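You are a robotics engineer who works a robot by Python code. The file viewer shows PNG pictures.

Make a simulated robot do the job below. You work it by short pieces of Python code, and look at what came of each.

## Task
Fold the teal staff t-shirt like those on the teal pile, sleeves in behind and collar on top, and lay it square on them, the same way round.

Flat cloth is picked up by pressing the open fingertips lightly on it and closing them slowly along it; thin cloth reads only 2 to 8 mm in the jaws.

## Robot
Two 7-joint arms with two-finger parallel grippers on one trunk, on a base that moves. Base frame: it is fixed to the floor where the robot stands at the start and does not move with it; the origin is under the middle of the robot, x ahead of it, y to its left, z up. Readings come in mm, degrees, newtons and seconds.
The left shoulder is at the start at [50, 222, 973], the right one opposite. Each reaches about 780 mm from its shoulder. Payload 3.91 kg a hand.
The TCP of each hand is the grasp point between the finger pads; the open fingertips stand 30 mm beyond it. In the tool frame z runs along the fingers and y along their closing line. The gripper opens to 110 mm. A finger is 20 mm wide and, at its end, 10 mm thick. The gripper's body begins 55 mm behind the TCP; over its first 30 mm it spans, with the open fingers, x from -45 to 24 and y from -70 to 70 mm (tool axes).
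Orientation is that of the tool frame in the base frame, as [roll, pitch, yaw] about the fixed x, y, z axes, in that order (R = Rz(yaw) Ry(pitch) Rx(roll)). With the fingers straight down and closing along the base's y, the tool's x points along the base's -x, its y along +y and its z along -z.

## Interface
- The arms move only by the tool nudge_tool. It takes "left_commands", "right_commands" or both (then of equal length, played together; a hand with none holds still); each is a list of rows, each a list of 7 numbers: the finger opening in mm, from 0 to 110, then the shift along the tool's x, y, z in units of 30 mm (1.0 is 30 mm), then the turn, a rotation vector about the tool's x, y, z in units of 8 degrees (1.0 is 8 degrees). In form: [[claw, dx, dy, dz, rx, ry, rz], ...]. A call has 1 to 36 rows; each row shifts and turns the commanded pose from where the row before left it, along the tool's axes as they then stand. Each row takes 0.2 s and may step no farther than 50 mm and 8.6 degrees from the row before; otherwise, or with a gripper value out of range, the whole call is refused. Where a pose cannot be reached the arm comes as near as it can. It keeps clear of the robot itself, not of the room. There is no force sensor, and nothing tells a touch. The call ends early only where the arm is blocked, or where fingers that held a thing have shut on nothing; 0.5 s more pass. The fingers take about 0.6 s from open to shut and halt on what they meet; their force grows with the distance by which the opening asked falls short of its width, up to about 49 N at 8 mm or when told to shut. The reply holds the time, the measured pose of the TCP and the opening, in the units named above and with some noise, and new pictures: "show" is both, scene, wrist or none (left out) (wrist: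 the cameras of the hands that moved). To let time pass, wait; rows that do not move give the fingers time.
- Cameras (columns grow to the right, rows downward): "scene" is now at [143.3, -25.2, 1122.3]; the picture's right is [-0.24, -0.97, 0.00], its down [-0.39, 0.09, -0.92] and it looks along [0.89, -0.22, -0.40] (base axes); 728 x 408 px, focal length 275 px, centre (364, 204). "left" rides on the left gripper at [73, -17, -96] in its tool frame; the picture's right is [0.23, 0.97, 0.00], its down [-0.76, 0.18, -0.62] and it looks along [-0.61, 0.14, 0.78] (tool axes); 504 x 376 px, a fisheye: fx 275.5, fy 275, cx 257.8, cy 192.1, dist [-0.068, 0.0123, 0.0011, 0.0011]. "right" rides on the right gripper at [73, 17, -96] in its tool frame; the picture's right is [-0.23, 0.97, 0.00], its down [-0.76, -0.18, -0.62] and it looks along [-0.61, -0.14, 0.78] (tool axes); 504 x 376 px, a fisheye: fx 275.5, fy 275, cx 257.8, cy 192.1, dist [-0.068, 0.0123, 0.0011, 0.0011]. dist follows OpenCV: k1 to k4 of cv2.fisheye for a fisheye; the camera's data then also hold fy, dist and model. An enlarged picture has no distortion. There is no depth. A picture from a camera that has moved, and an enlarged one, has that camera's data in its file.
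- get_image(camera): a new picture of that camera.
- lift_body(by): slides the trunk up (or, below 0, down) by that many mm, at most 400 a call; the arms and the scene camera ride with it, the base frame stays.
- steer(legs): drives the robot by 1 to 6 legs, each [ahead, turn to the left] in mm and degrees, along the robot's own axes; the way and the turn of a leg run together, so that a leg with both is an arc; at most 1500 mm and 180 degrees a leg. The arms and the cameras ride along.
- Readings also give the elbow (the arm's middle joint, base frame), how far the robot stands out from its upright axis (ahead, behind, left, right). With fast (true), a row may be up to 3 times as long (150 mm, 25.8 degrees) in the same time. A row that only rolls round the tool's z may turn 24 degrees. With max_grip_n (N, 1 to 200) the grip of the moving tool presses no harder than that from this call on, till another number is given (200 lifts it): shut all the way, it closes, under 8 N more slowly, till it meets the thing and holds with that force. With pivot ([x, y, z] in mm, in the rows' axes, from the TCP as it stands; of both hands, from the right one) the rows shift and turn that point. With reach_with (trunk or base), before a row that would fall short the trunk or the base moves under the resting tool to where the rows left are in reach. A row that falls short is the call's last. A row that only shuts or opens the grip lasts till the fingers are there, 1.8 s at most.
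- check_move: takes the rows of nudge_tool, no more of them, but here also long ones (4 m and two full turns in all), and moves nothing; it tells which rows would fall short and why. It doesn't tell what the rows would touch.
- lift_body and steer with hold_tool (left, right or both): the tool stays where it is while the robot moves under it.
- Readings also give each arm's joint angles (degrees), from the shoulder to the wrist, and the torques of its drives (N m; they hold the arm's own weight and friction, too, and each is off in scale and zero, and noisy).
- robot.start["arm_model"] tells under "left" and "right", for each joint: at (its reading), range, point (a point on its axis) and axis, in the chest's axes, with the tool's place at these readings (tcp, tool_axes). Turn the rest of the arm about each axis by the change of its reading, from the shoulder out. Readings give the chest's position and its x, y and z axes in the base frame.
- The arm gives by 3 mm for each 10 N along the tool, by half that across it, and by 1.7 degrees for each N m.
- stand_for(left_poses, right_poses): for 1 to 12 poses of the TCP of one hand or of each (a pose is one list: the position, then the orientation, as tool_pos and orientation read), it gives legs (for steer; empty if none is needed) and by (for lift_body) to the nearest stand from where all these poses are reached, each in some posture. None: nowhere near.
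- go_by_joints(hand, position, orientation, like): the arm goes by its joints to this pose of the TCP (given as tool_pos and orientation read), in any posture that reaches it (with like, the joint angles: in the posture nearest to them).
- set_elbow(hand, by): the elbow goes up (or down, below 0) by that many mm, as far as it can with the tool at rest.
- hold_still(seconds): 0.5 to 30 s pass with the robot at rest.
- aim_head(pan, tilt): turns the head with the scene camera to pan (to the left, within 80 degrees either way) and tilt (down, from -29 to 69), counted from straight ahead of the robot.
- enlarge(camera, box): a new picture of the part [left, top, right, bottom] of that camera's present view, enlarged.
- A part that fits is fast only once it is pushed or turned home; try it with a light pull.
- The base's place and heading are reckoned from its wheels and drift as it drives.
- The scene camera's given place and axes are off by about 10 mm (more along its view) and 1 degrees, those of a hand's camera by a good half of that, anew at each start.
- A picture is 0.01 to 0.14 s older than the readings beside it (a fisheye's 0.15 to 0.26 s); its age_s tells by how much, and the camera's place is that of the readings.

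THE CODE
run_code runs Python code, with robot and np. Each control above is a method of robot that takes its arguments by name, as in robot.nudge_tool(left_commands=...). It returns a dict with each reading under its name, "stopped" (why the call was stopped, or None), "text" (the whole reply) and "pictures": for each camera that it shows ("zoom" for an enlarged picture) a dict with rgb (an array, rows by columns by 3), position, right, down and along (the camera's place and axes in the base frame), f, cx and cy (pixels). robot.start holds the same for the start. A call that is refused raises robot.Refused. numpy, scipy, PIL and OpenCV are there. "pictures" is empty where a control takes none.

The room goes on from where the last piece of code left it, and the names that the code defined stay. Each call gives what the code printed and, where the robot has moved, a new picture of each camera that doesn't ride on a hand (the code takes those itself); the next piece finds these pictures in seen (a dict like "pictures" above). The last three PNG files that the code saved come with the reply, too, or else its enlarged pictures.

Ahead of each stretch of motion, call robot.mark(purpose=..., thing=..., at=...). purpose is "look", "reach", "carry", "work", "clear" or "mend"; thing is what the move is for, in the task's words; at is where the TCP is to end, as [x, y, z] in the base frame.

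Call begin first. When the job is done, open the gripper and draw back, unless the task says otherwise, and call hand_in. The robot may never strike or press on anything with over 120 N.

Request:
begin()

```text
The code runs in /workdir/runs/start0.
time_s: 0.0
left_tool_pos: [338.6, 43.5, 1115.2]
left_orientation: [-180.0, 0.0, -180.0]
left_grip_width: 110.2
left_joint angles: [152.8, 14.7, -110.4, 79.7, -31.2, 101.7, -120.1]
left_joint torques: [8.39, 1.55, 3.11, -3.8, -0.05, -0.03, -0.02]
left_elbow: [190.0, 279.0, 1230.0]
right_tool_pos: [374.2, -277.4, 1123.2]
right_orientation: [180.0, 0.0, 179.9]
right_grip_width: 110.2
right_joint angles: [-16.4, 142.6, 44.3, 80.3, -40.5, 109.3, -151.8]
right_joint torques: [7.38, 5.78, 4.42, -3.14, 0.02, 0.05, -0.1]
right_elbow: [133.0, -392.0, 1204.0]
trunk travel left (down, up): [-215.0, 268.0]
robot x, y, heading: [0.0, 3.4, -0.0]
stands out: [420.0, 290.0, 350.0, 460.0]
chest position: [0.0, 0.0, 972.6]
chest axes: [[1.0, 0.0, 0.0], [0.0, 1.0, 0.0], [0.0, 0.0, 1.0]]
head pan, tilt: [-13.7, 23.5]
at 0 s; pictures: scene
```

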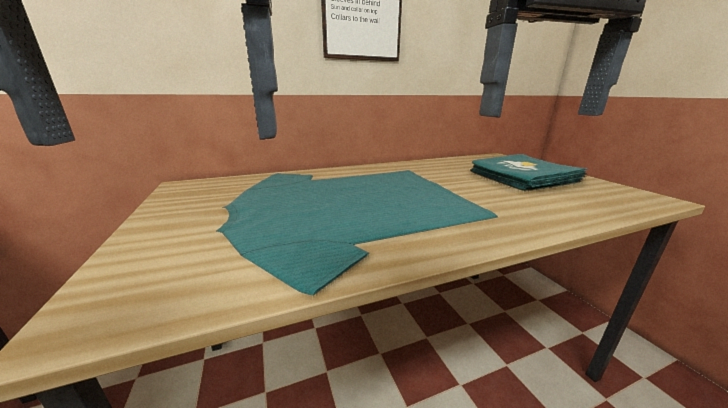

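```python
import numpy as np, json
from PIL import Image
print(robot.start.keys())
print({k:v for k,v in robot.start['pictures']['scene'].items() if k!='rgb'})
print(robot.start['arm_model'])
r=robot.enlarge(camera='scene',box=[300,0,420,70]); Image.fromarray(r['pictures']['zoom']['rgb']).save('a.png')
r=robot.enlarge(camera='scene',box=[460,130,600,210]); Image.fromarray(r['pictures']['zoom']['rgb']).save('b.png')
r=robot.enlarge(camera='scene',box=[200,140,510,310]); Image.fromarray(r['pictures']['zoom']['rgb']).save('c.png')
print({k:v for k,v in r['pictures']['zoom'].items() if k!='rgb'})
```

```text
dict_keys(['stopped', 'text', 'time_s', 'left_tool_pos', 'left_orientation', 'left_grip_width', 'left_joint angles', 'left_joint torques', 'left_elbow', 'right_tool_pos', 'right_orientation', 'right_grip_width', 'right_joint angles', 'right_joint torques', 'right_elbow', 'trunk travel left (down, up)', 'robot x, y, heading', 'stands out', 'chest position', 'chest axes', 'head pan, tilt', 'pictures', 'arm_model'])
{'position': array([ 143.3,  -25.2, 1122.3]), 'right': array([-0.237 , -0.9715,  0.    ]), 'down': array([-0.3867,  0.0943, -0.9174]), 'along': array([ 0.8912, -0.2174, -0.398 ]), 'f': 275.2, 'cx': 364.0, 'cy': 204.0, 'age_s': 0.035}
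{'left': {'at': [152.78, 14.66, -110.4, 79.73, -31.18, 101.74, -120.12], 'range': [[-66.0, 170.0], [-23.0, 147.0], [-147.0, 147.0], [2.0, 144.0], [-164.0, 164.0], [-115.0, 115.0], [-172.0, 172.0]], 'point': [[50.0, 157.8, 0.0], [50.0, 222.2, 0.0], [89.5, 244.8, 76.8], [190.1, 279.4, 257.1], [242.5, 209.5, 292.6], [338.6, 43.6, 332.5], [338.6, 43.6, 277.5]], 'axis': [[0.0, -1.0, 0.0], [-0.8892, 0.0, 0.4575], [-0.4426, -0.253, -0.8603], [0.7931, 0.3373, -0.5072], [-0.4907, 0.8471, -0.204], [0.8654, 0.5011, -0.0004], [0.0001, 0.0007, 1.0]], 'slides': [False, False, False, False, False, False, False], 'tcp': [338.6, 43.5, 142.5], 'tool_axes': [[-1.0, 0.0007, 0.0001], [0.0007, 1.0, -0.0007], [-0.0001, -0.0007, -1.0]]}, 'right': {'at': [-16.37, 142.65, 44.3, 80.3, -40.54, 109.3, -151.8], 'range': [[-66.0, 170.0], [-23.0, 147.0], [-147.0, 147.0], [2.0, 144.0], [-164.0, 164.0], [-115.0, 115.0], [-172.0, 172.0]], 'point': [[50.0, -157.8, 0.0], [50.0, -222.2, 0.0], [70.0, -276.4, 68.1], [132.8, -391.7, 231.1], [211.2, -364.5, 275.9], [374.2, -277.4, 340.6], [374.2, -277.4, 285.6]], 'axis': [[0.0, -1.0, 0.0], [-0.9595, 0.0, 0.2819], [0.2241, -0.6067, 0.7627], [-0.5477, 0.5689, 0.6135], [0.8323, 0.445, 0.3304], [-0.4716, 0.8818, 0.0001], [-0.0002, 0.0, -1.0]], 'slides': [False, False, False, False, False, False, False], 'tcp': [374.2, -277.4, 150.6], 'tool_axes': [[-1.0, 0.0012, 0.0002], [0.0012, 1.0, 0.0], [-0.0002, 0.0, -1.0]]}}
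{'position': array([ 143.3,  -25.2, 1122.3]), 'right': array([-0.237 , -0.9715,  0.    ]), 'down': array([-0.3867,  0.0943, -0.9174]), 'along': array([ 0.8912, -0.2174, -0.398 ]), 'f': 646.2, 'cx': 385.1, 'cy': 154.7, 'age_s': 0.035}
at 0 s; pictures: a.png, b.png, c.png
```

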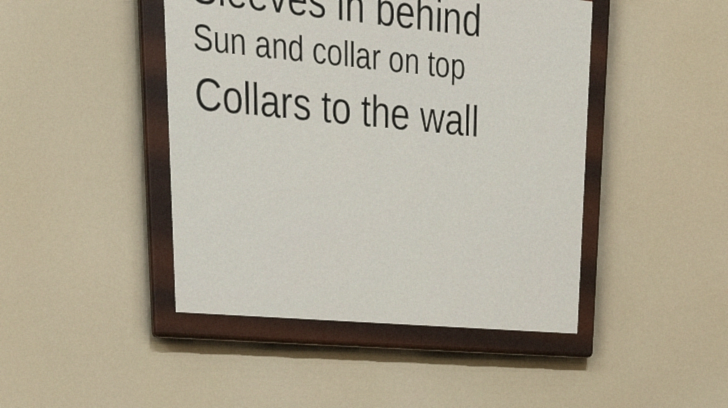

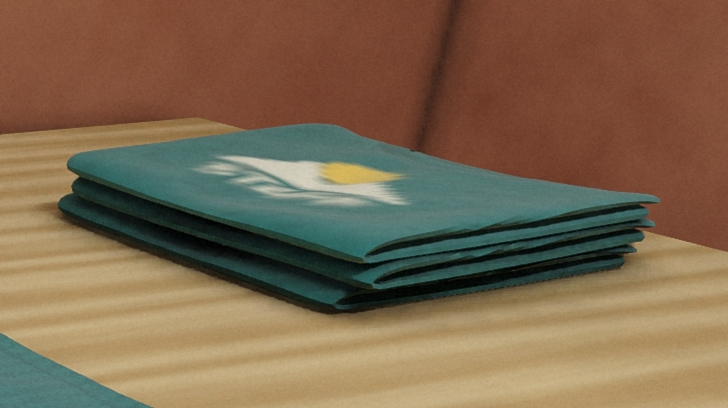

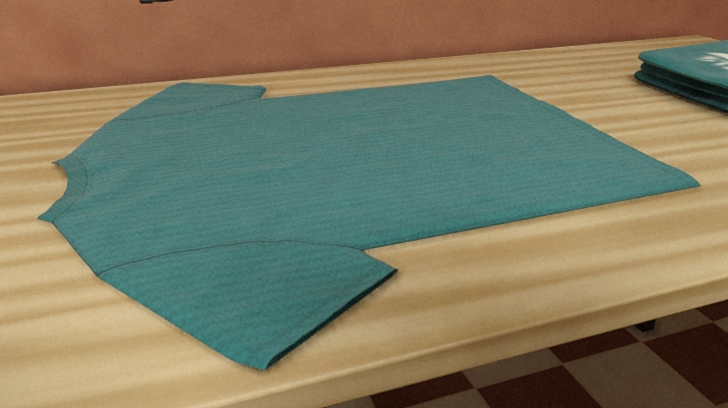

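```python
P={}
for c in ['scene','left','right']:
    r=robot.get_image(camera=c); p=r['pictures'][c]; P[c+'0']=p
    print(c,{k:v for k,v in p.items() if k!='rgb'})
    Image.fromarray(p['rgb']).resize((p['rgb'].shape[1]*2,p['rgb'].shape[0]*2),Image.LANCZOS).save(c+'0.png')
```

```text
scene {'position': array([ 143.3,  -25.2, 1122.3]), 'right': array([-0.237 , -0.9715,  0.    ]), 'down': array([-0.3867,  0.0943, -0.9174]), 'along': array([ 0.8912, -0.2174, -0.398 ]), 'f': 275.2, 'cx': 364.0, 'cy': 204.0, 'age_s': 0.035}
left {'position': array([ 266.9,   26.3, 1211.1]), 'right': array([-2.259e-01,  9.741e-01,  2.000e-04]), 'down': array([0.762 , 0.1767, 0.623 ]), 'along': array([ 0.6068,  0.1409, -0.7822]), 'f': 275.5, 'cx': 257.8, 'cy': 192.1, 'fy': 275.0, 'dist': array([-0.068 ,  0.0123,  0.0011,  0.0011]), 'model': 'fisheye', 'age_s': 0.22}
right {'position': array([ 301.7, -260.3, 1219.3]), 'right': array([0.2291, 0.9734, 0.0011]), 'down': array([ 0.7614, -0.1798,  0.6229]), 'along': array([ 0.6065, -0.1418, -0.7823]), 'f': 275.5, 'cx': 257.8, 'cy': 192.1, 'fy': 275.0, 'dist': array([-0.068 ,  0.0123,  0.0011,  0.0011]), 'model': 'fisheye', 'age_s': 0.221}
at 0 s; pictures: scene0.png, left0.png, right0.png
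```

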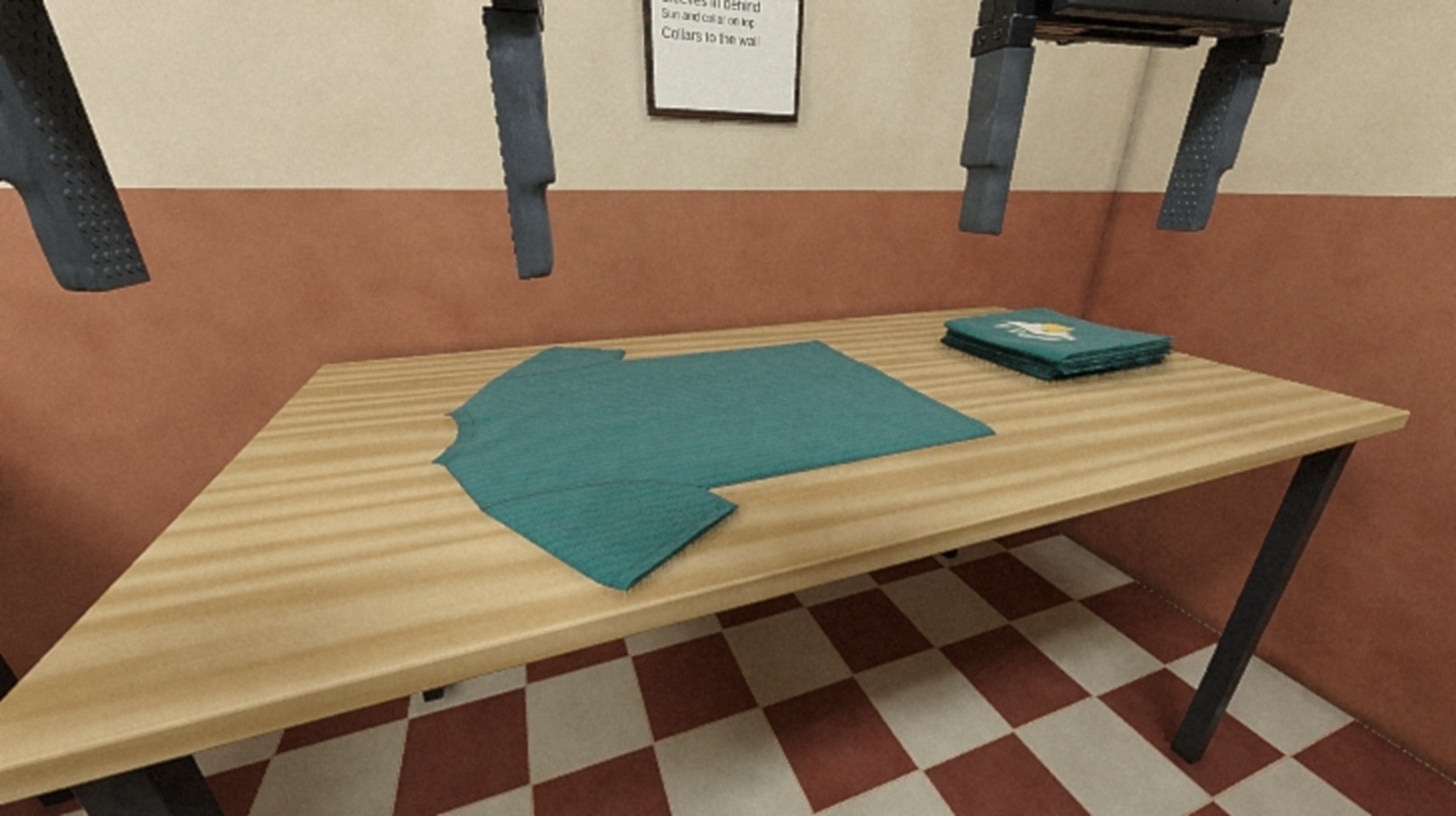

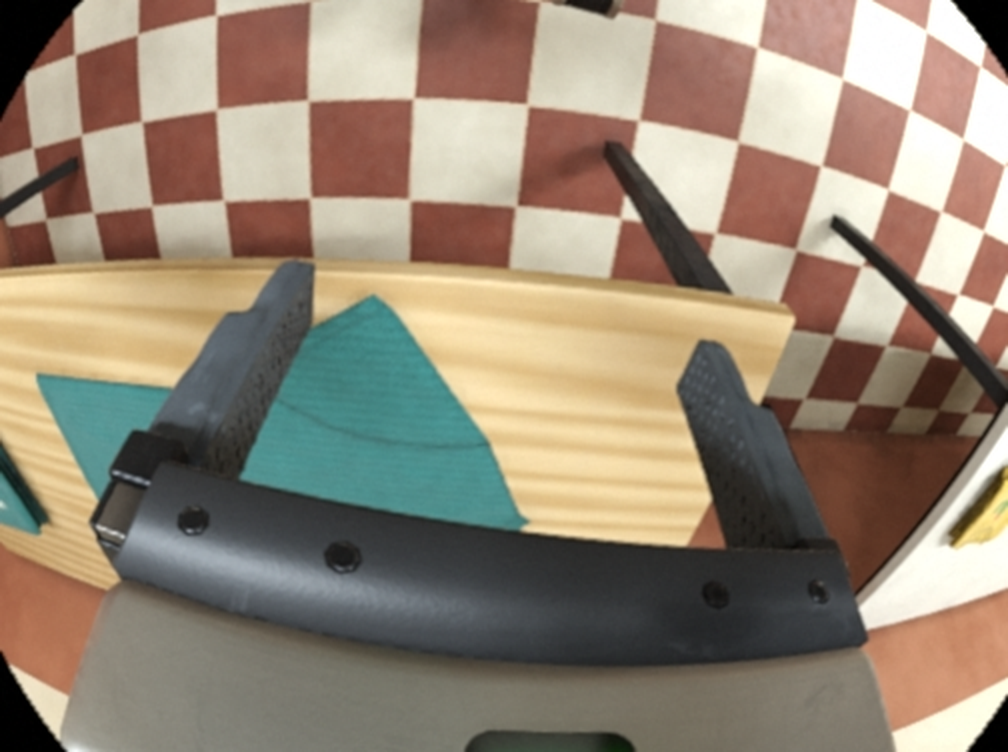

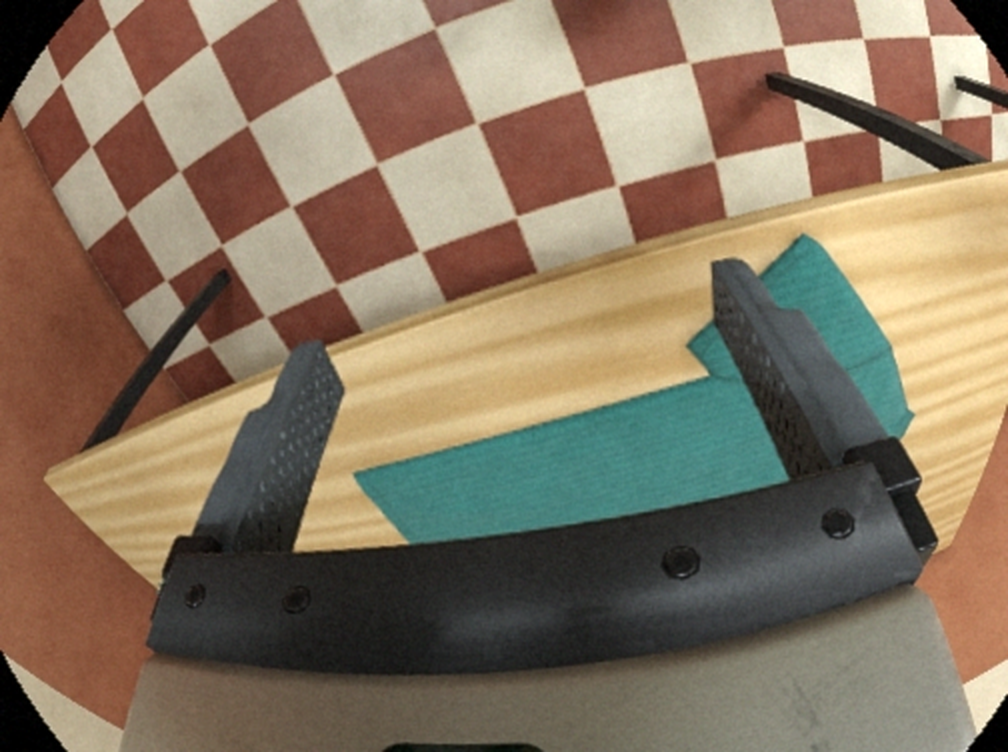

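```python
import cv2
def ray(p,u,v):
    if p.get('model')=='fisheye':
        K=np.array([[p['f'],0,p['cx']],[0,p['fy'],p['cy']],[0,0,1.]])
        x,y=cv2.fisheye.undistortPoints(np.array([[[u,v]]],float),K,np.array(p['dist'],float))[0,0]
    else:
        x,y=(u-p['cx'])/p['f'],(v-p['cy'])/p['f']
    d=p['right']*x+p['down']*y+p['along']
    return np.array(p['position'],float),d/np.linalg.norm(d)
def tri(obs):
    A=np.zeros((3,3));b=np.zeros(3);R=[ray(*o) for o in obs]
    for o,d in R:
        M=np.eye(3)-np.outer(d,d);A+=M;b+=M@o
    X=np.linalg.solve(A,b)
    return X.round(1),[round(float(np.linalg.norm(np.cross(X-o,d))),1) for o,d in R]
def onz(p,u,v,z):
    o,d=ray(p,u,v);return o+d*(z-o[2])/d[2]
def proj(p,X):
    X=np.atleast_2d(np.array(X,float))-p['position']
    c=np.stack([X@p['right'],X@p['down'],X@p['along']],1)
    if p.get('model')=='fisheye':
        r=np.hypot(c[:,0],c[:,1]);th=np.arctan2(r,c[:,2]);k=p['dist']
        td=th*(1+k[0]*th**2+k[1]*th**4+k[2]*th**6+k[3]*th**8)
        return np.stack([p['cx']+p['f']*td*c[:,0]/np.maximum(r,1e-9),p['cy']+p['fy']*td*c[:,1]/np.maximum(r,1e-9)],1)
    z=np.where(c[:,2]>1e-3,c[:,2],1e-3)
    return np.stack([p['cx']+p['f']*c[:,0]/z,p['cy']+p['f']*c[:,1]/z],1)
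S,L,Rr=P['scene0'],P['left0'],P['right0']
h=lambda p,u,v:(p,u/2-.25,v/2-.25)
print('sleeve tip',tri([h(S,626,590),h(L,375,294),h(Rr,804,234)]),tri([h(L,375,294),h(Rr,804,234)]))
print('hem near',tri([h(S,996,433),h(L,37,374),h(Rr,354,473)]),tri([h(L,37,374),h(Rr,354,473)]))
print('collar near',tri([h(S,433,461),h(L,529,521),h(Rr,915,413)]),tri([h(L,529,521),h(Rr,915,413)]))
print('sleeve low',tri([h(S,738,507),h(Rr,686,345)]))
print('table near right',tri([h(S,1409,412),h(Rr,45,478)]))
print('shoulder',tri([h(S,483,509),h(L,490,443),h(Rr,892,347)]))
```

```text
sleeve tip (array([518.7, -36.7, 795.5]), [9.0, 6.6, 2.8]) (array([515.7, -42.4, 800. ]), [0.7, 0.7])
hem near (array([ 729.1, -561.5,  785.5]), [6.6, 5.6, 2.4]) (array([ 720.2, -556.6,  794.8]), [1.9, 1.9])
collar near (array([798.7, 173.6, 796. ]), [10.3, 7.7, 2.9]) (array([791.5, 164.2, 801.2]), [1.3, 1.3])
sleeve low (array([ 635.9, -159.3,  779.9]), [4.1, 4.1])
table near right (array([  674.8, -1299.8,   761.2]), [3.9, 3.9])
shoulder (array([674.8,  99.1, 795.7]), [9.7, 7.0, 3.0])
at 0 s; pictures: none, as the robot has not moved
```

```python
def ortho(p,z,x0,x1,y0,y1,s=1.0,grid=100,name=None):
    # image: up = +x, left = +y
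    xs=np.arange(x1,x0,-1/s);ys=np.arange(y1,y0,-1/s)
    Y,X=np.meshgrid(ys,xs)
    uv=proj(p,np.stack([X.ravel(),Y.ravel(),np.full(X.size,z)],1)).astype(np.float32)
    im=cv2.remap(np.ascontiguousarray(p['rgb']),uv[:,0].reshape(X.shape),uv[:,1].reshape(X.shape),cv2.INTER_CUBIC)
    if grid:
        ov=im.copy()
        for x in range(int(np.ceil(x0/grid)*grid),int(x1),grid):
            r=int(round((x1-x)*s));cv2.line(ov,(0,r),(im.shape[1],r),(255,255,255),1);cv2.putText(im,str(x),(2,r-2),0,.4,(255,0,0),1);cv2.putText(ov,str(x),(2,r-2),0,.4,(255,0,0),1)
        for y in range(int(np.ceil(y0/grid)*grid),int(y1),grid):
            c=int(round((y1-y)*s));cv2.line(ov,(c,0),(c,im.shape[0]),(255,255,255),1);cv2.putText(im,str(y),(c+2,12),0,.4,(255,0,0),1);cv2.putText(ov,str(y),(c+2,12),0,.4,(255,0,0),1)
        im=cv2.addWeighted(ov,.35,im,.65,0)
    if name: Image.fromarray(im).save(name)
    return im
ortho(S,797,300,1600,-1400,600,.7,name='o1.png')
ortho(L,797,300,1600,-1400,600,.7,name='o2.png')
ortho(Rr,797,300,1600,-1400,600,.7,name='o3.png')
```

```text
at 0 s; pictures: o1.png, o2.png, o3.png
```

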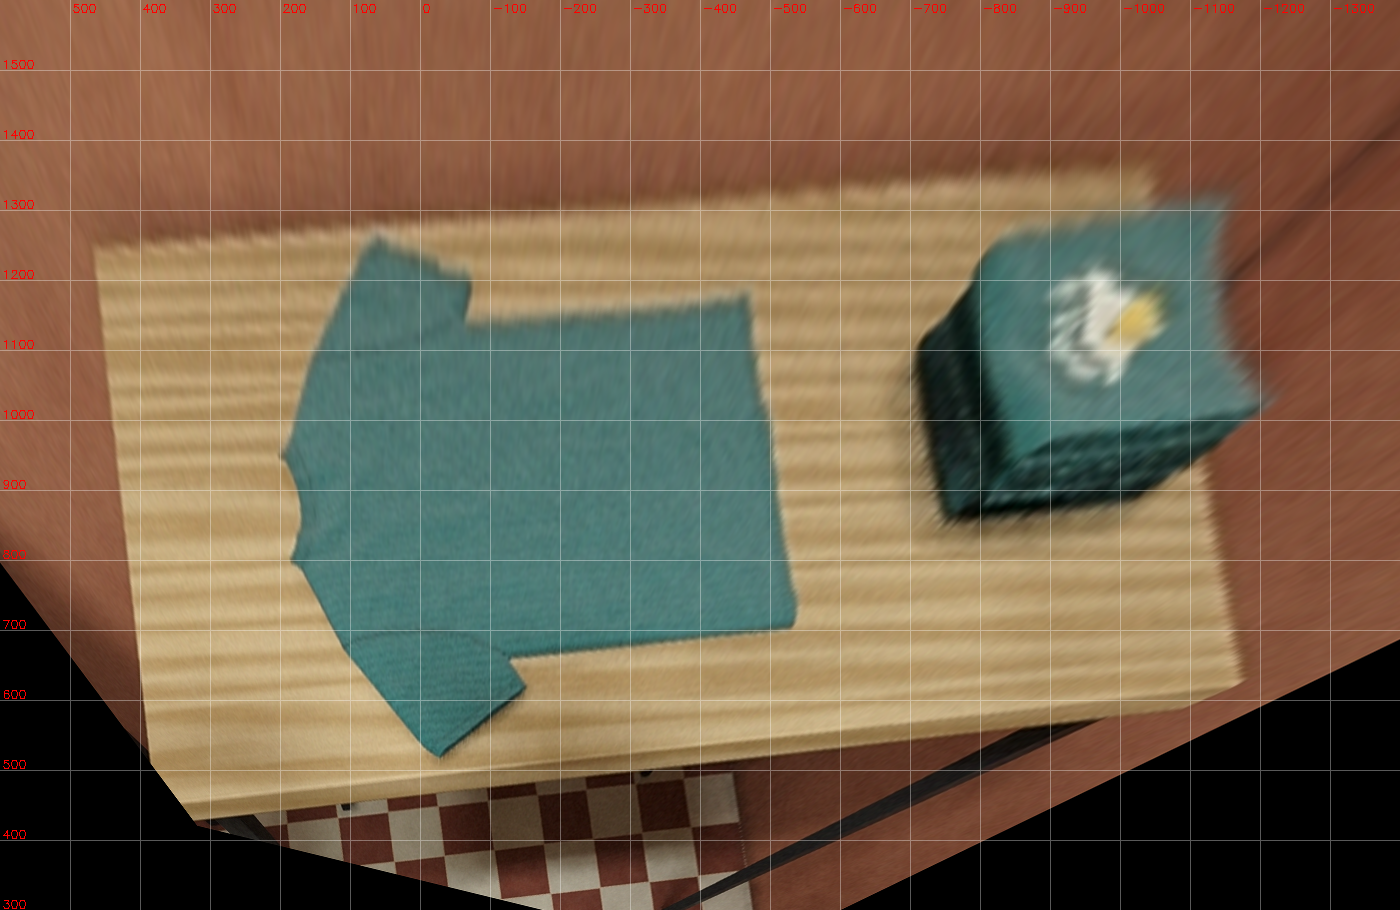

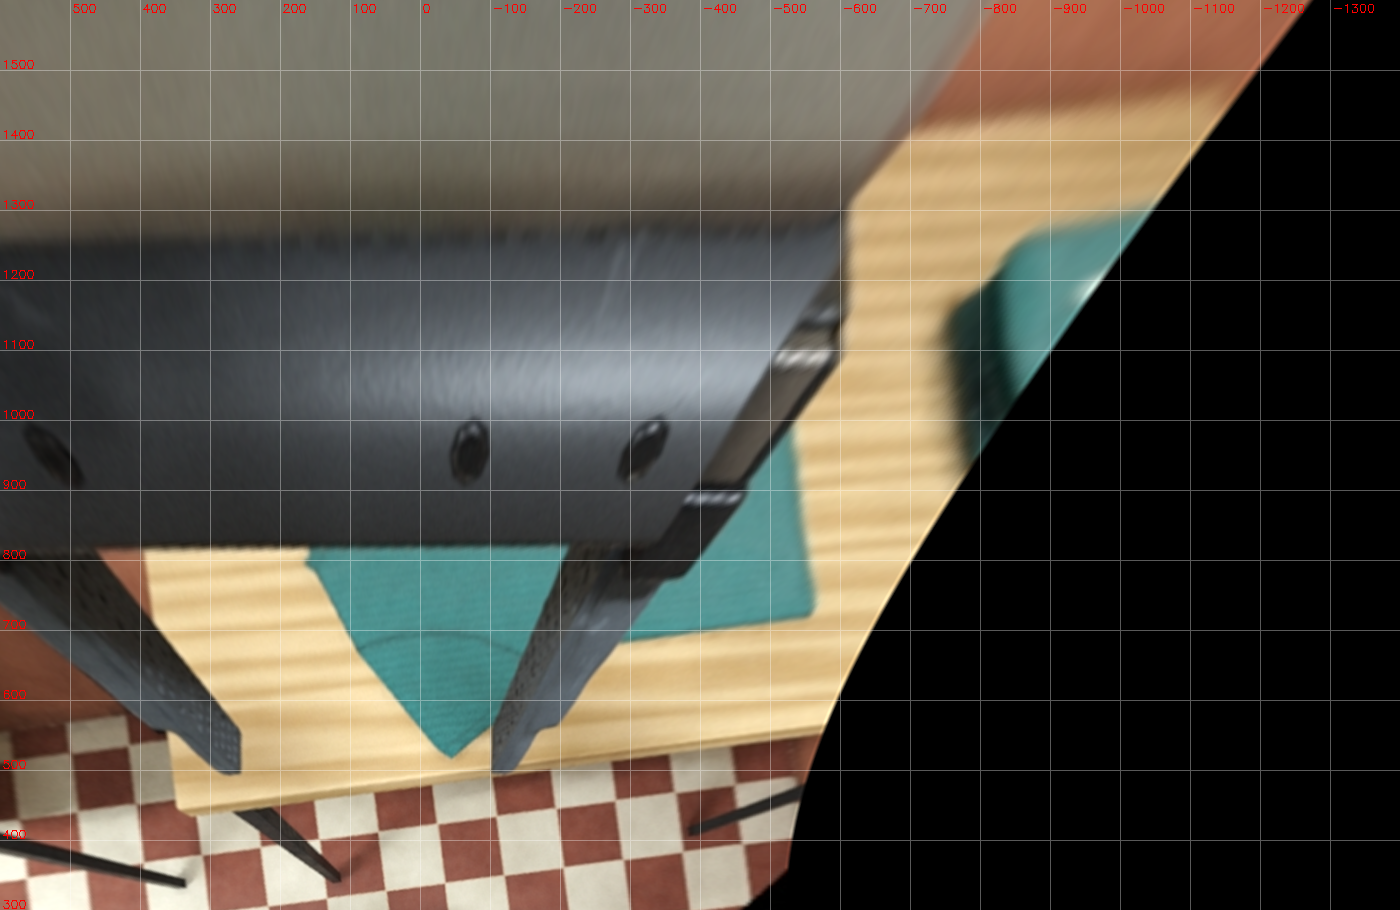

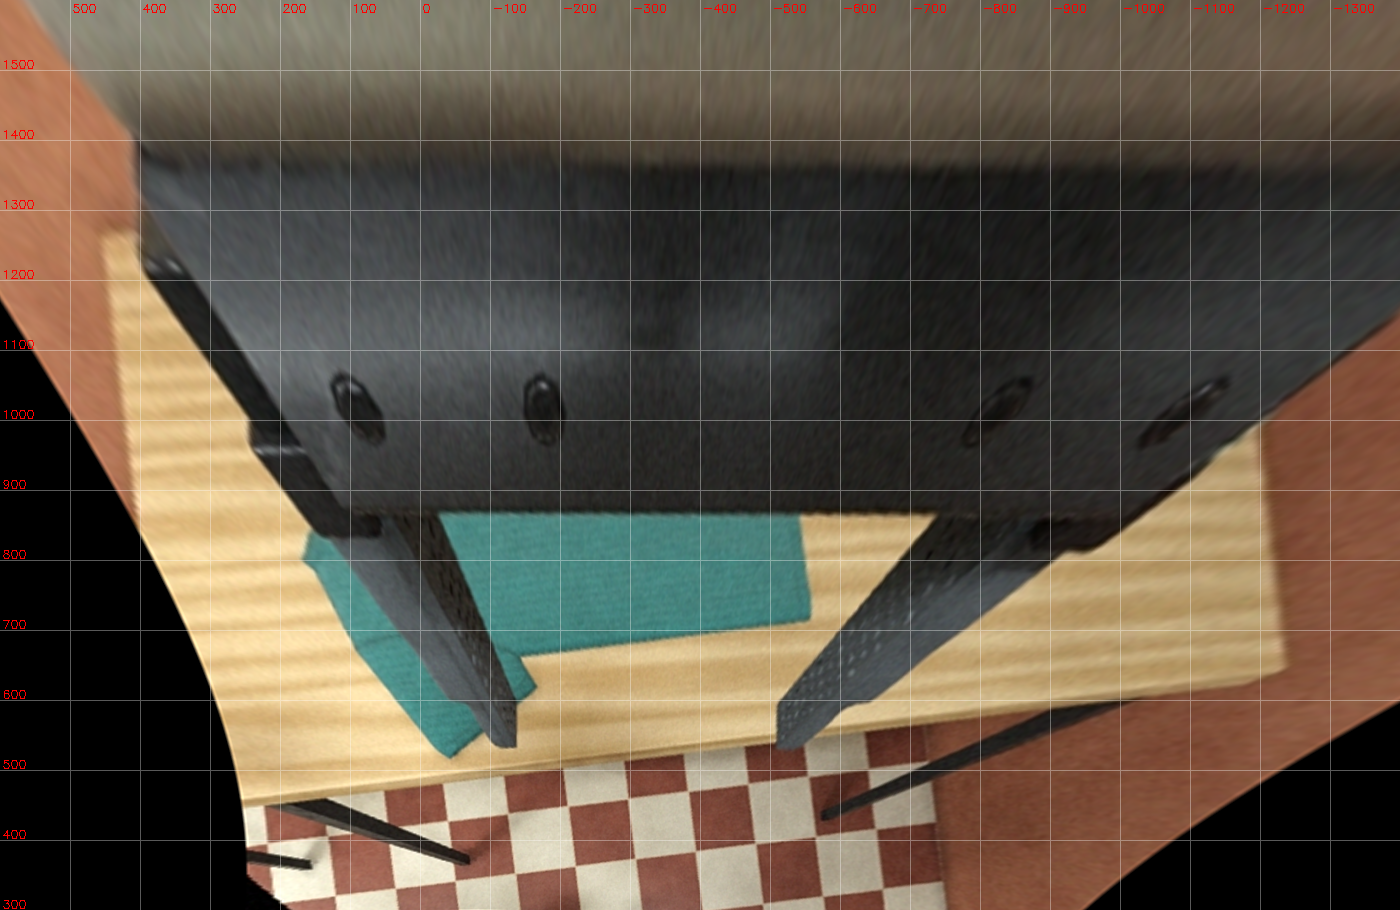

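```python
robot.mark(purpose='look',thing='folding notice and teal pile',at=[374,-277,1123])
r=robot.aim_head(pan=-13.7,tilt=8)
P['scene1']=r['pictures']['scene']
r=robot.enlarge(camera='scene',box=[260,0,480,150]); Image.fromarray(r['pictures']['zoom']['rgb']).save('a.png')
```

```text
at 1 s; pictures: scene, a.png
```

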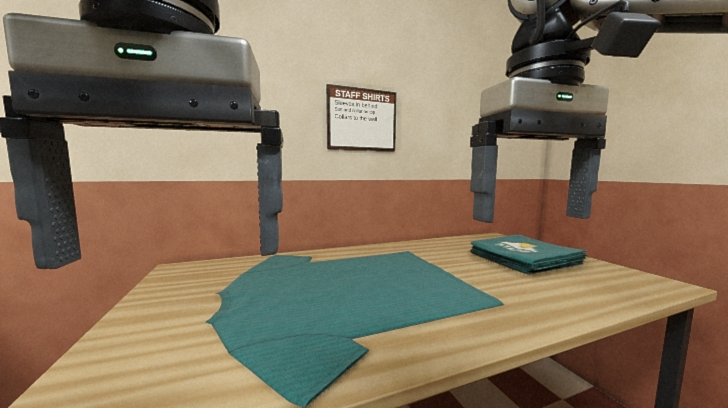

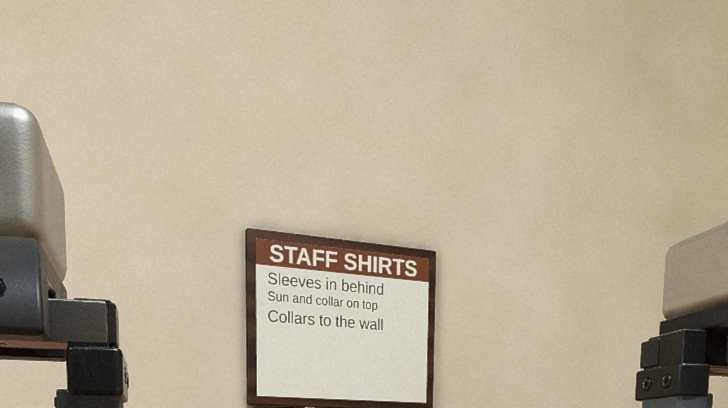

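```python
from scipy.spatial.transform import Rotation as Rot
from scipy.optimize import least_squares
AM=robot.start['arm_model']
def fk(hand,q,full=False):
    m=AM[hand];R=np.eye(3);t=np.zeros(3);pts=[];axs=[]
    for i in range(7):
        a=np.array(m['axis'][i],float);a/=np.linalg.norm(a);p=np.array(m['point'][i],float)
        pts.append(R@p+t);axs.append(R@a)
        th=np.radians(q[i]-m['at'][i]);K=np.array([[0,-a[2],a[1]],[a[2],0,-a[0]],[-a[1],a[0],0]])
        Ri=np.eye(3)+np.sin(th)*K+(1-np.cos(th))*K@K
        t=R@(p-Ri@p)+t;R=R@Ri
    T=R@np.array(m['tcp'])+t;A=R@np.array(m['tool_axes']).T
    return (T,A,np.array(pts),np.array(axs)) if full else (T,A)
for hd in ['left','right']:
    T,A,pts,axs=fk(hd,AM[hd]['at'],True)
    print(hd,np.linalg.norm(pts[3]-pts[1]),np.linalg.norm(pts[5]-pts[3]),np.linalg.norm(T-pts[5]))
    q=list(AM[hd]['at'])
    for e in [2,10,20,30,60,90,120,144]:
        q[3]=e;pts=fk(hd,q,True)[2];print(e,round(np.linalg.norm(pts[5]-pts[1])),end='; ')
    print()
for nm,p,uv in [('L near-left',L,(795/2,316/2)),('R near-right',Rr,(45/2,478/2)),('R far-left',Rr,(950/2,549/2)),('S far-left',S,(325/2,364/2)),('S far right',S,(1000/2,306/2))]:
    print(nm,onz(p,*uv,797).round())
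# pile
r=robot.enlarge(camera='scene',box=[465,225,595,285]);Z=r['pictures']['zoom'];P['pilez']=Z;Image.fromarray(Z['rgb']).resize((Z['rgb'].shape[1]*2,Z['rgb'].shape[0]*2),Image.LANCZOS).save('a.png')
```

```text
left 298.32911356419777 288.6850359821236 190.00002631578766
2 586; 10 587; 20 584; 30 576; 60 527; 90 442; 120 327; 144 219; 
right 298.3174483666686 288.6671093145182 190.00000000000003
2 586; 10 587; 20 584; 30 576; 60 527; 90 442; 120 328; 144 219; 
L near-left [444. 347. 797.]
R near-right [  645. -1223.   797.]
R far-left [1289.  472.  797.]
S far-left [1241.  462.  797.]
S far right [ 1350. -1045.   797.]
at 1 s; pictures: a.png
```

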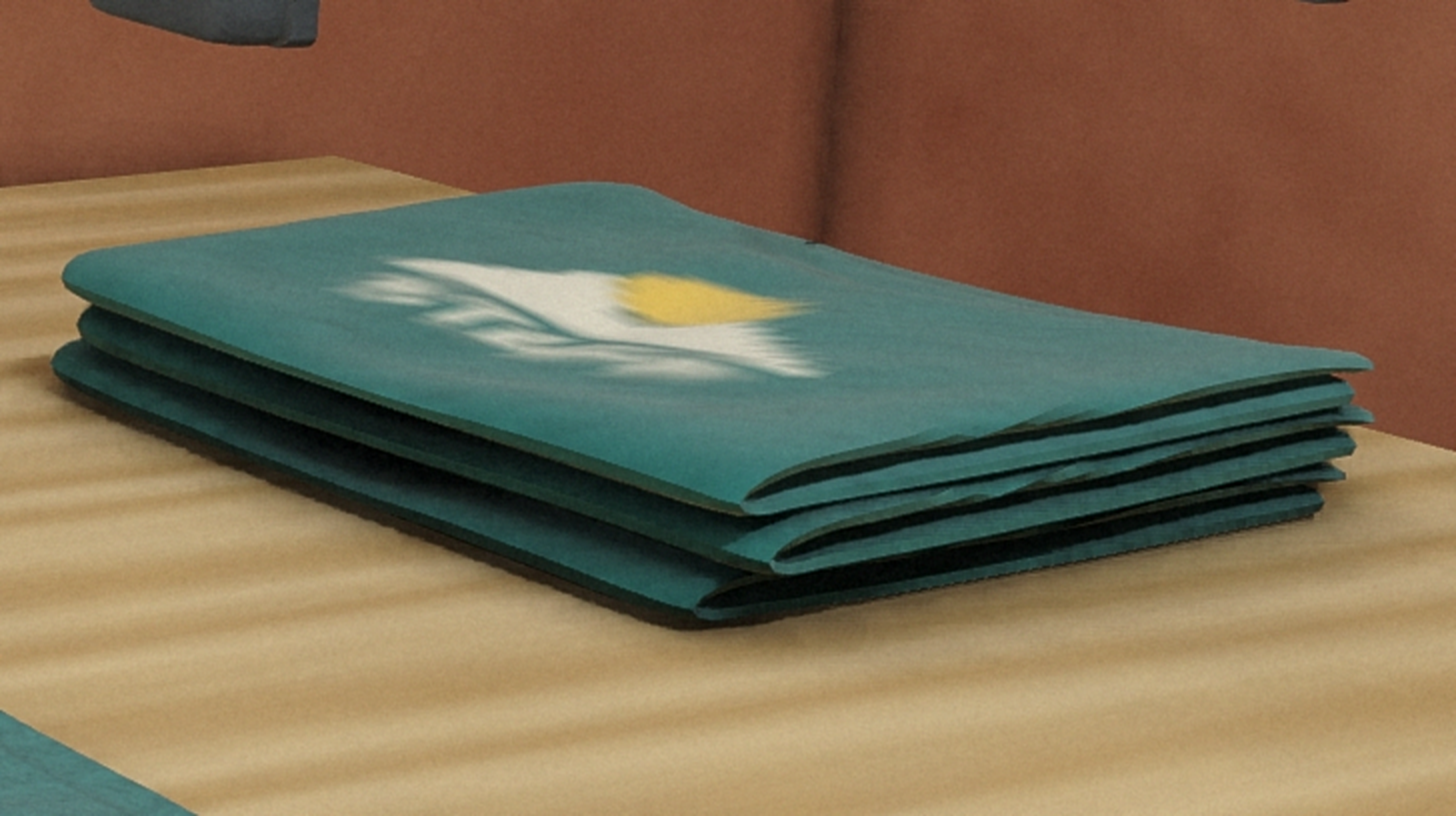

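```python
robot.mark(purpose='reach',thing='teal staff t-shirt, near sleeve and hem',at=[555,-70,1000])
r=robot.steer(legs=[[0,-68.8],[366,0],[0,75.9]]);print(r['text'])
P['scene2']=r['pictures']['scene']
r=robot.lift_body(by=220);print(r['text'])
r=robot.aim_head(pan=0,tilt=55);P['scene3']=r['pictures']['scene']
for c in ['left','right']:
    p=robot.get_image(camera=c)['pictures'][c]; P[c+'3']=p
    Image.fromarray(p['rgb']).resize((p['rgb'].shape[1]*2,p['rgb'].shape[0]*2),Image.LANCZOS).save(c+'0.png')
print({k:v for k,v in P['scene3'].items() if k!='rgb'})
```

```text
time_s: 9.8
left_tool_pos: [470.6, -245.3, 1115.1]
left_orientation: [180.0, 0.0, -171.8]
left_grip_width: 110.2
left_joint angles: [152.7, 14.7, -110.3, 79.7, -31.3, 101.8, -120.0]
left_joint torques: [8.28, 1.23, 3.18, -3.95, -0.04, 0.01, -0.03]
left_elbow: [290.0, -33.0, 1229.0]
right_tool_pos: [551.3, -557.4, 1123.5]
right_orientation: [-180.0, 0.0, -171.8]
right_grip_width: 110.2
right_joint angles: [-16.3, 142.7, 44.3, 80.3, -40.5, 109.3, -151.8]
right_joint torques: [7.4, 5.29, 4.86, -2.68, 0.02, -0.03, -0.11]
right_elbow: [329.0, -705.0, 1204.0]
trunk travel left (down, up): [-215.0, 268.0]
robot x, y, heading: [142.3, -333.0, 8.1]
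stands out: [420.0, 290.0, 350.0, 460.0]
chest position: [141.6, -336.5, 972.6]
chest axes: [[0.9897, 0.1432, 0.0001], [-0.1432, 0.9897, 0.0001], [0.0, -0.0001, 1.0]]
head pan, tilt: [-13.7, 8.1]
time_s: 13.0
left_tool_pos: [470.9, -244.8, 1333.6]
left_orientation: [180.0, -0.1, -171.8]
left_grip_width: 110.2
left_joint angles: [152.6, 14.8, -110.3, 80.0, -31.3, 101.6, -119.9]
left_joint torques: [8.78, 1.02, 3.24, -3.95, 0.03, 0.05, -0.09]
left_elbow: [290.0, -32.0, 1449.0]
right_tool_pos: [551.4, -557.3, 1342.4]
right_orientation: [-180.0, 0.0, -171.8]
right_grip_width: 110.2
right_joint angles: [-16.2, 142.5, 44.1, 80.6, -40.5, 109.1, -151.7]
right_joint torques: [6.97, 6.23, 4.83, -2.97, 0.1, 0.09, -0.12]
right_elbow: [329.0, -706.0, 1424.0]
trunk travel left (down, up): [-435.0, 48.0]
robot x, y, heading: [142.3, -333.0, 8.1]
stands out: [420.0, 290.0, 350.0, 470.0]
chest position: [141.8, -336.4, 1192.7]
chest axes: [[0.9897, 0.1435, -0.0002], [-0.1435, 0.9897, 0.0], [0.0002, 0.0, 1.0]]
head pan, tilt: [-13.7, 8.1]
{'position': array([ 276.2, -323.5, 1310.2]), 'right': array([ 0.0752, -0.9972,  0.    ]), 'down': array([-0.6615, -0.0499, -0.7483]), 'along': array([ 0.7462,  0.0563, -0.6634]), 'f': 275.2, 'cx': 364.0, 'cy': 204.0, 'age_s': 0.04}
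at 14 s; pictures: scene, left0.png, right0.png
```

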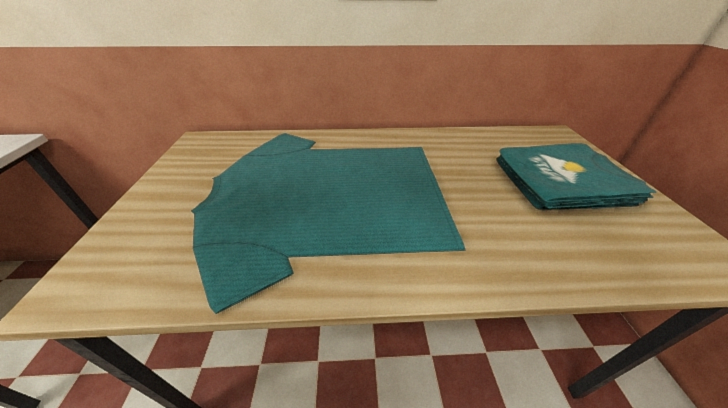

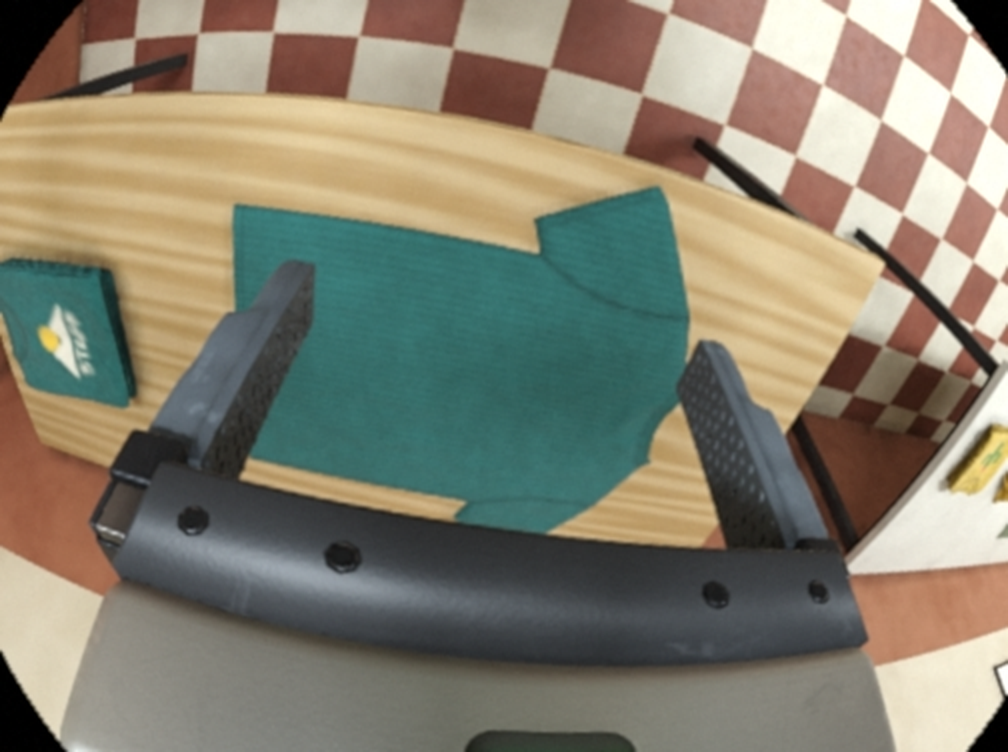

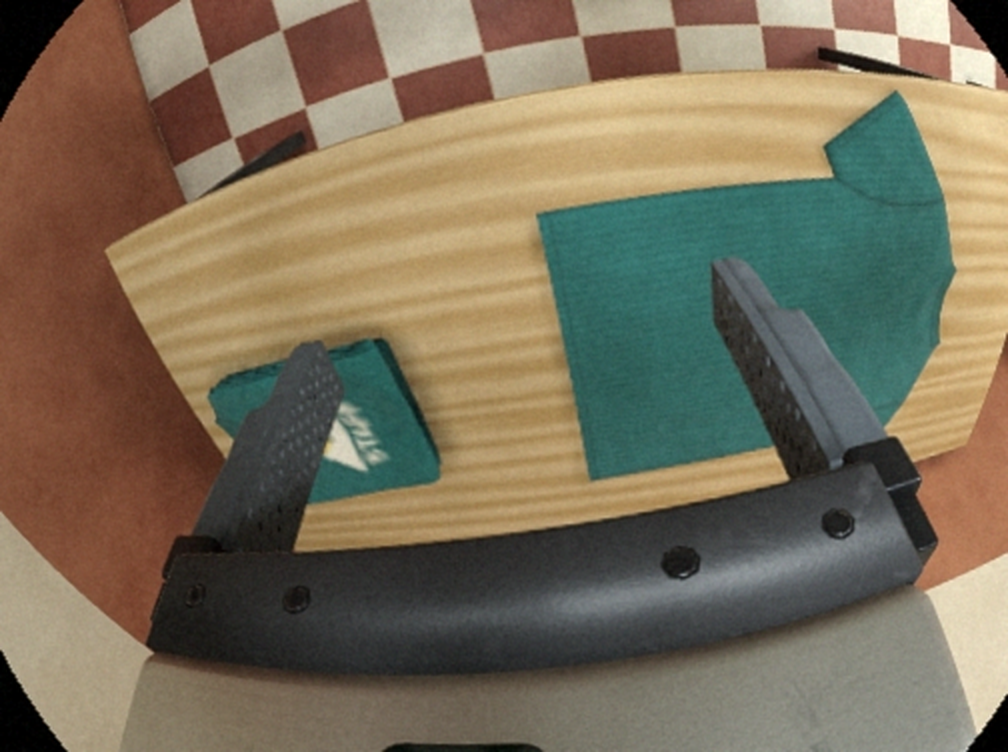

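```python
r=robot.get_image(camera='scene');P['scene4']=r['pictures']['scene'];print(r['text'])
print({k:v for k,v in P['scene4'].items() if k!='rgb'})
def sv(p,n,s=2): Image.fromarray(p['rgb']).resize((int(p['rgb'].shape[1]*s),int(p['rgb'].shape[0]*s)),Image.LANCZOS).save(n)
sv(P['scene4'],'a.png')
```

```text
taken
{'position': array([ 276.2, -323.5, 1310.2]), 'right': array([ 0.0752, -0.9972,  0.    ]), 'down': array([-0.6615, -0.0499, -0.7483]), 'along': array([ 0.7462,  0.0563, -0.6634]), 'f': 275.2, 'cx': 364.0, 'cy': 204.0, 'age_s': 0.04}
at 14 s; pictures: a.png
```

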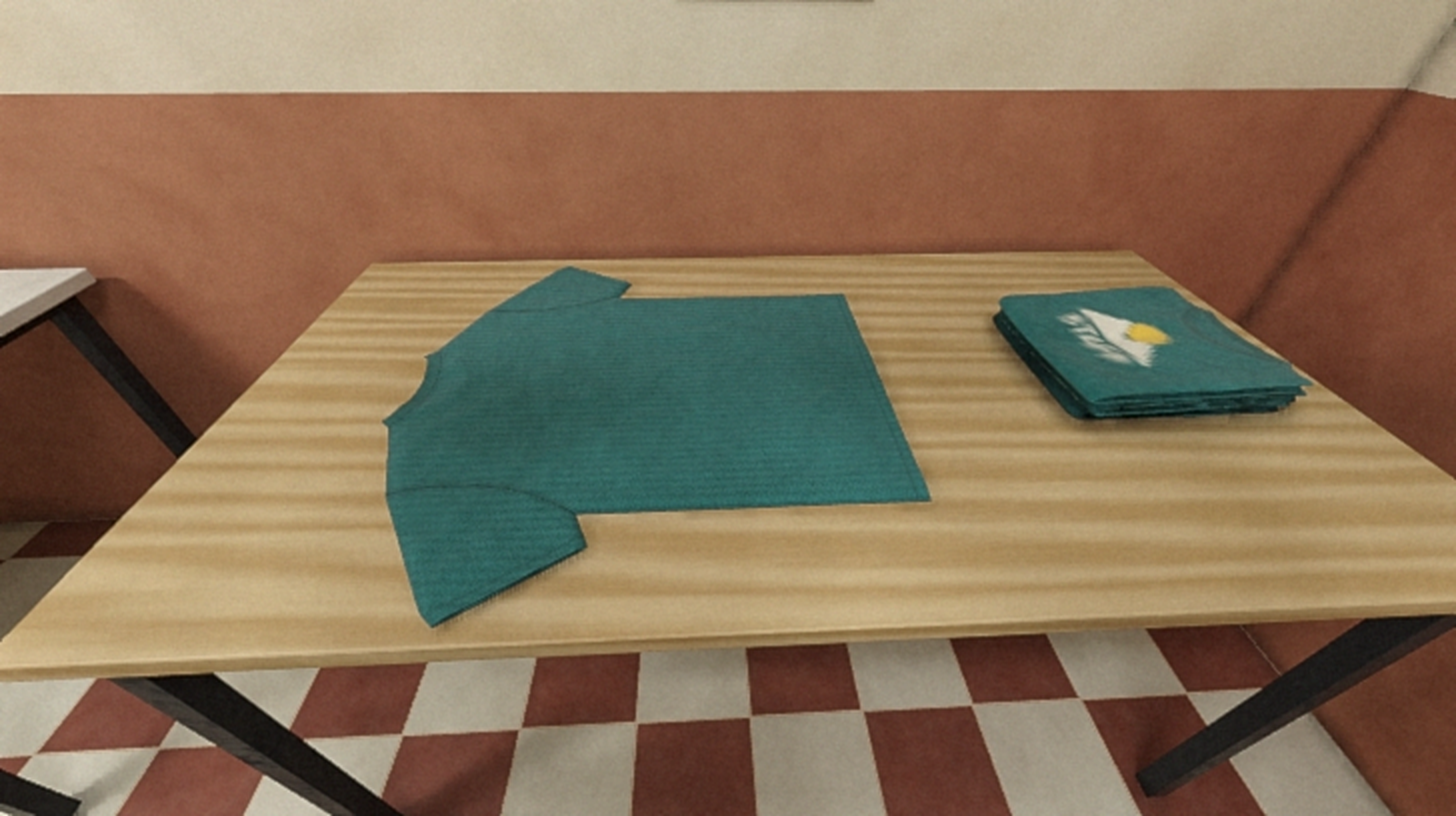

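```python
S3,L3,R3=P['scene4'],P['left3'],P['right3']
obs={ # name: list of (cam, stand, pic, u2x, v2x)
'ntip':[('s',0,S,626,590),('l',0,L,375,294),('r',0,Rr,804,234),('s',1,S3,432,628),('l',1,L3,661,186),('r',1,R3,897,91)],
'nhem':[('s',0,S,996,433),('l',0,L,37,374),('r',0,Rr,354,473),('s',1,S3,931,500),('l',1,L3,234,205),('r',1,R3,537,214)],
'ncol':[('s',0,S,433,461),('l',0,L,529,521),('r',0,Rr,915,413),('s',1,S3,382,422),('r',1,R3,957,270)],
'nlow':[('s',0,S,738,507),('r',0,Rr,686,345),('s',1,S3,587,546),('l',1,L3,535,219),('r',1,R3,824,147)],
'nsh':[('s',0,S,483,509),('l',0,L,490,443),('r',0,Rr,892,347),('s',1,S3,386,495),('l',1,L3,689,318),('r',1,R3,944,197)],
'npit':[('s',0,S,709,488),('r',0,Rr,708,377),('s',1,S3,577,514),('l',1,L3,539,254),('r',1,R3,833,178)],
'fhem':[('s',0,S,819,341),('s',1,S3,844,294),('r',1,R3,590,480)],
'fcol':[('s',0,S,447,414),('s',1,S3,425,357),('l',1,L3,650,463),('r',1,R3,941,343)],
'flow':[('s',0,S,627,351),('s',1,S3,632,284),('l',1,L3,453,519)],
'fpit':[('s',0,S,622,360),('s',1,S3,621,298),('l',1,L3,467,500)],
'ftip':[('s',0,S,558,346),('s',1,S3,569,266)],
'tNR':[('s',0,S,1409,412),('r',0,Rr,45,478),('r',1,R3,105,251)],
'tNL':[('l',0,L,795,318),('l',1,L3,885,265)],
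'tFL':[('s',0,S,325,364),('r',0,Rr,950,549),('s',1,S3,370,263),('r',1,R3,967,445)],
'tFR':[('s',0,S,1000,306),('s',1,S3,1133,250),('l',1,L3,41,443)],
}
def corr(p,c6):
    A=np.stack([p['right'],p['down'],p['along']],1)
    A2=A@Rot.from_rotvec(np.radians(c6[3:])).as_matrix()
    q=dict(p);q['position']=np.array(p['position'])+A@c6[:3];q['right'],q['down'],q['along']=A2.T
    return q
names=list(obs)
def unpack(x):
    return {'s':x[0:6],'l':x[6:12],'r':x[12:18]},x[18:21],x[21],x[22:].reshape(-1,2)
def resid(x,verbose=False):
    C,od,zt,pts=unpack(x);out=[]
    c,s=np.cos(np.radians(od[2])),np.sin(np.radians(od[2]))
    for n,xy in zip(names,pts):
        X=np.array([*xy,zt+(0 if n[0]=='t' else 3)])
        for cam,st,p,u,v in obs[n]:
            Y=X.copy()
            if st==0:
                d=X[:2]-[142,-333];Y[:2]=np.array([c*d[0]-s*d[1],s*d[0]+c*d[1]])+[142,-333]+od[:2]
            e=proj(corr(p,C[cam]),Y)[0]-[u/2-.25,v/2-.25]
            if verbose: print(n,cam,st,e.round(1))
            out+=list(e/.6)
    out+=list(C['s']/[7,7,12,.8,.8,.8])+list(C['l']/[4,4,6,.5,.5,.5])+list(C['r']/[4,4,6,.5,.5,.5])+list(od/[15,15,1.5])
    return np.array(out)
x0=np.concatenate([np.zeros(21),[797],np.concatenate([onz(obs[n][-1][2],obs[n][-1][3]/2,obs[n][-1][4]/2,797)[:2] for n in names])])
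sol=least_squares(resid,x0,loss='soft_l1')
C,od,zt,pts=unpack(sol.x);print({k:v.round(2) for k,v in C.items()},od.round(2),zt)
cov=np.linalg.inv(sol.jac.T@sol.jac);print('sd z',np.sqrt(cov[21,21]), 'rms',np.sqrt(np.mean(sol.fun**2)))
PT=dict(zip(names,pts));print({k:v.round() for k,v in PT.items()})
print(np.linalg.norm(PT['tNR']-PT['tNL']),np.linalg.norm(PT['tFR']-PT['tFL']),np.linalg.norm(PT['tFL']-PT['tNL']),np.linalg.norm(PT['tFR']-PT['tNR']))
```

```text
{'s': array([12.41,  7.11, -1.76,  0.87,  0.11, -0.44]), 'l': array([ 1.34, -0.28, -8.81,  0.2 ,  0.25,  0.33]), 'r': array([ 0.53, -0.06, -4.8 ,  0.36, -0.02, -0.28])} [-3.22 -2.84 -0.37] 797.3624327012823
sd z 5.522541776466672 rms 0.628817707598704
{'ntip': array([511., -36.]), 'nhem': array([ 713., -546.]), 'ncol': array([789., 175.]), 'nlow': array([ 614., -159.]), 'nsh': array([665.,  99.]), 'npit': array([ 657., -136.]), 'fhem': array([1200., -483.]), 'fcol': array([942., 192.]), 'flow': array([1208.,  -81.]), 'fpit': array([1149.,  -72.]), 'ftip': array([1267.,   56.]), 'tNR': array([  653., -1228.]), 'tNL': array([441., 361.]), 'tFL': array([1251.,  466.]), 'tFR': array([ 1458., -1121.])}
1602.4375951672819 1600.730538655154 816.9265048479601 811.7546772623525
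at 14 s; pictures: none, as the robot has not moved
```

```python
CAL=C;ZT=797.
def cp(p,cam): return corr(p,CAL[cam[0]])
d=(PT['tNL']-PT['tNR'])+(PT['tFL']-PT['tFR']);d/=np.linalg.norm(d)
TH=np.degrees(np.arctan2(-d[0],d[1]));print(TH)
TF={'th':TH,'o':np.array([*PT['tNL'],0.])}
def RT(): return Rot.from_euler('z',TF['th'],degrees=True).as_matrix()
def t2b(X): return np.array(X,float)@RT().T+TF['o']
def b2t(X): return (np.array(X,float)-TF['o'])@RT()
for k,v in PT.items(): print(k,b2t([*v,0])[:2].round())
def tcam(p,cam):
    q=cp(p,cam);R_=RT()
    q['position']=b2t(q['position'])
    for k in ['right','down','along']: q[k]=q[k]@R_
    return q
print('robot',b2t([142.3,-333,0]))
r=robot.enlarge(camera='scene',box=[485,125,665,225]);P['pz']=r['pictures']['zoom'];sv(P['pz'],'a.png')
ortho(tcam(S3,'s'),800,-50,850,-1650,50,.85,name='o1.png')
ortho(tcam(P['pz'],'s'),845,200,700,-1600,-1100,2,grid=50,name='o2.png')
```

```text
7.516195898757906
ntip [  18. -402.]
nhem [ 152. -934.]
ncol [ 321. -230.]
nlow [ 104. -537.]
nsh [ 189. -289.]
npit [ 150. -521.]
fhem [ 643. -935.]
fcol [ 475. -232.]
flow [ 703. -538.]
fpit [ 645. -521.]
ftip [ 779. -410.]
tNR [    3. -1602.]
tNL [0. 0.]
tFL [817.  -1.]
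tFR [  814. -1602.]
robot [-386.63514906 -648.52027871    0.        ]
at 14 s; pictures: a.png, o1.png, o2.png
```

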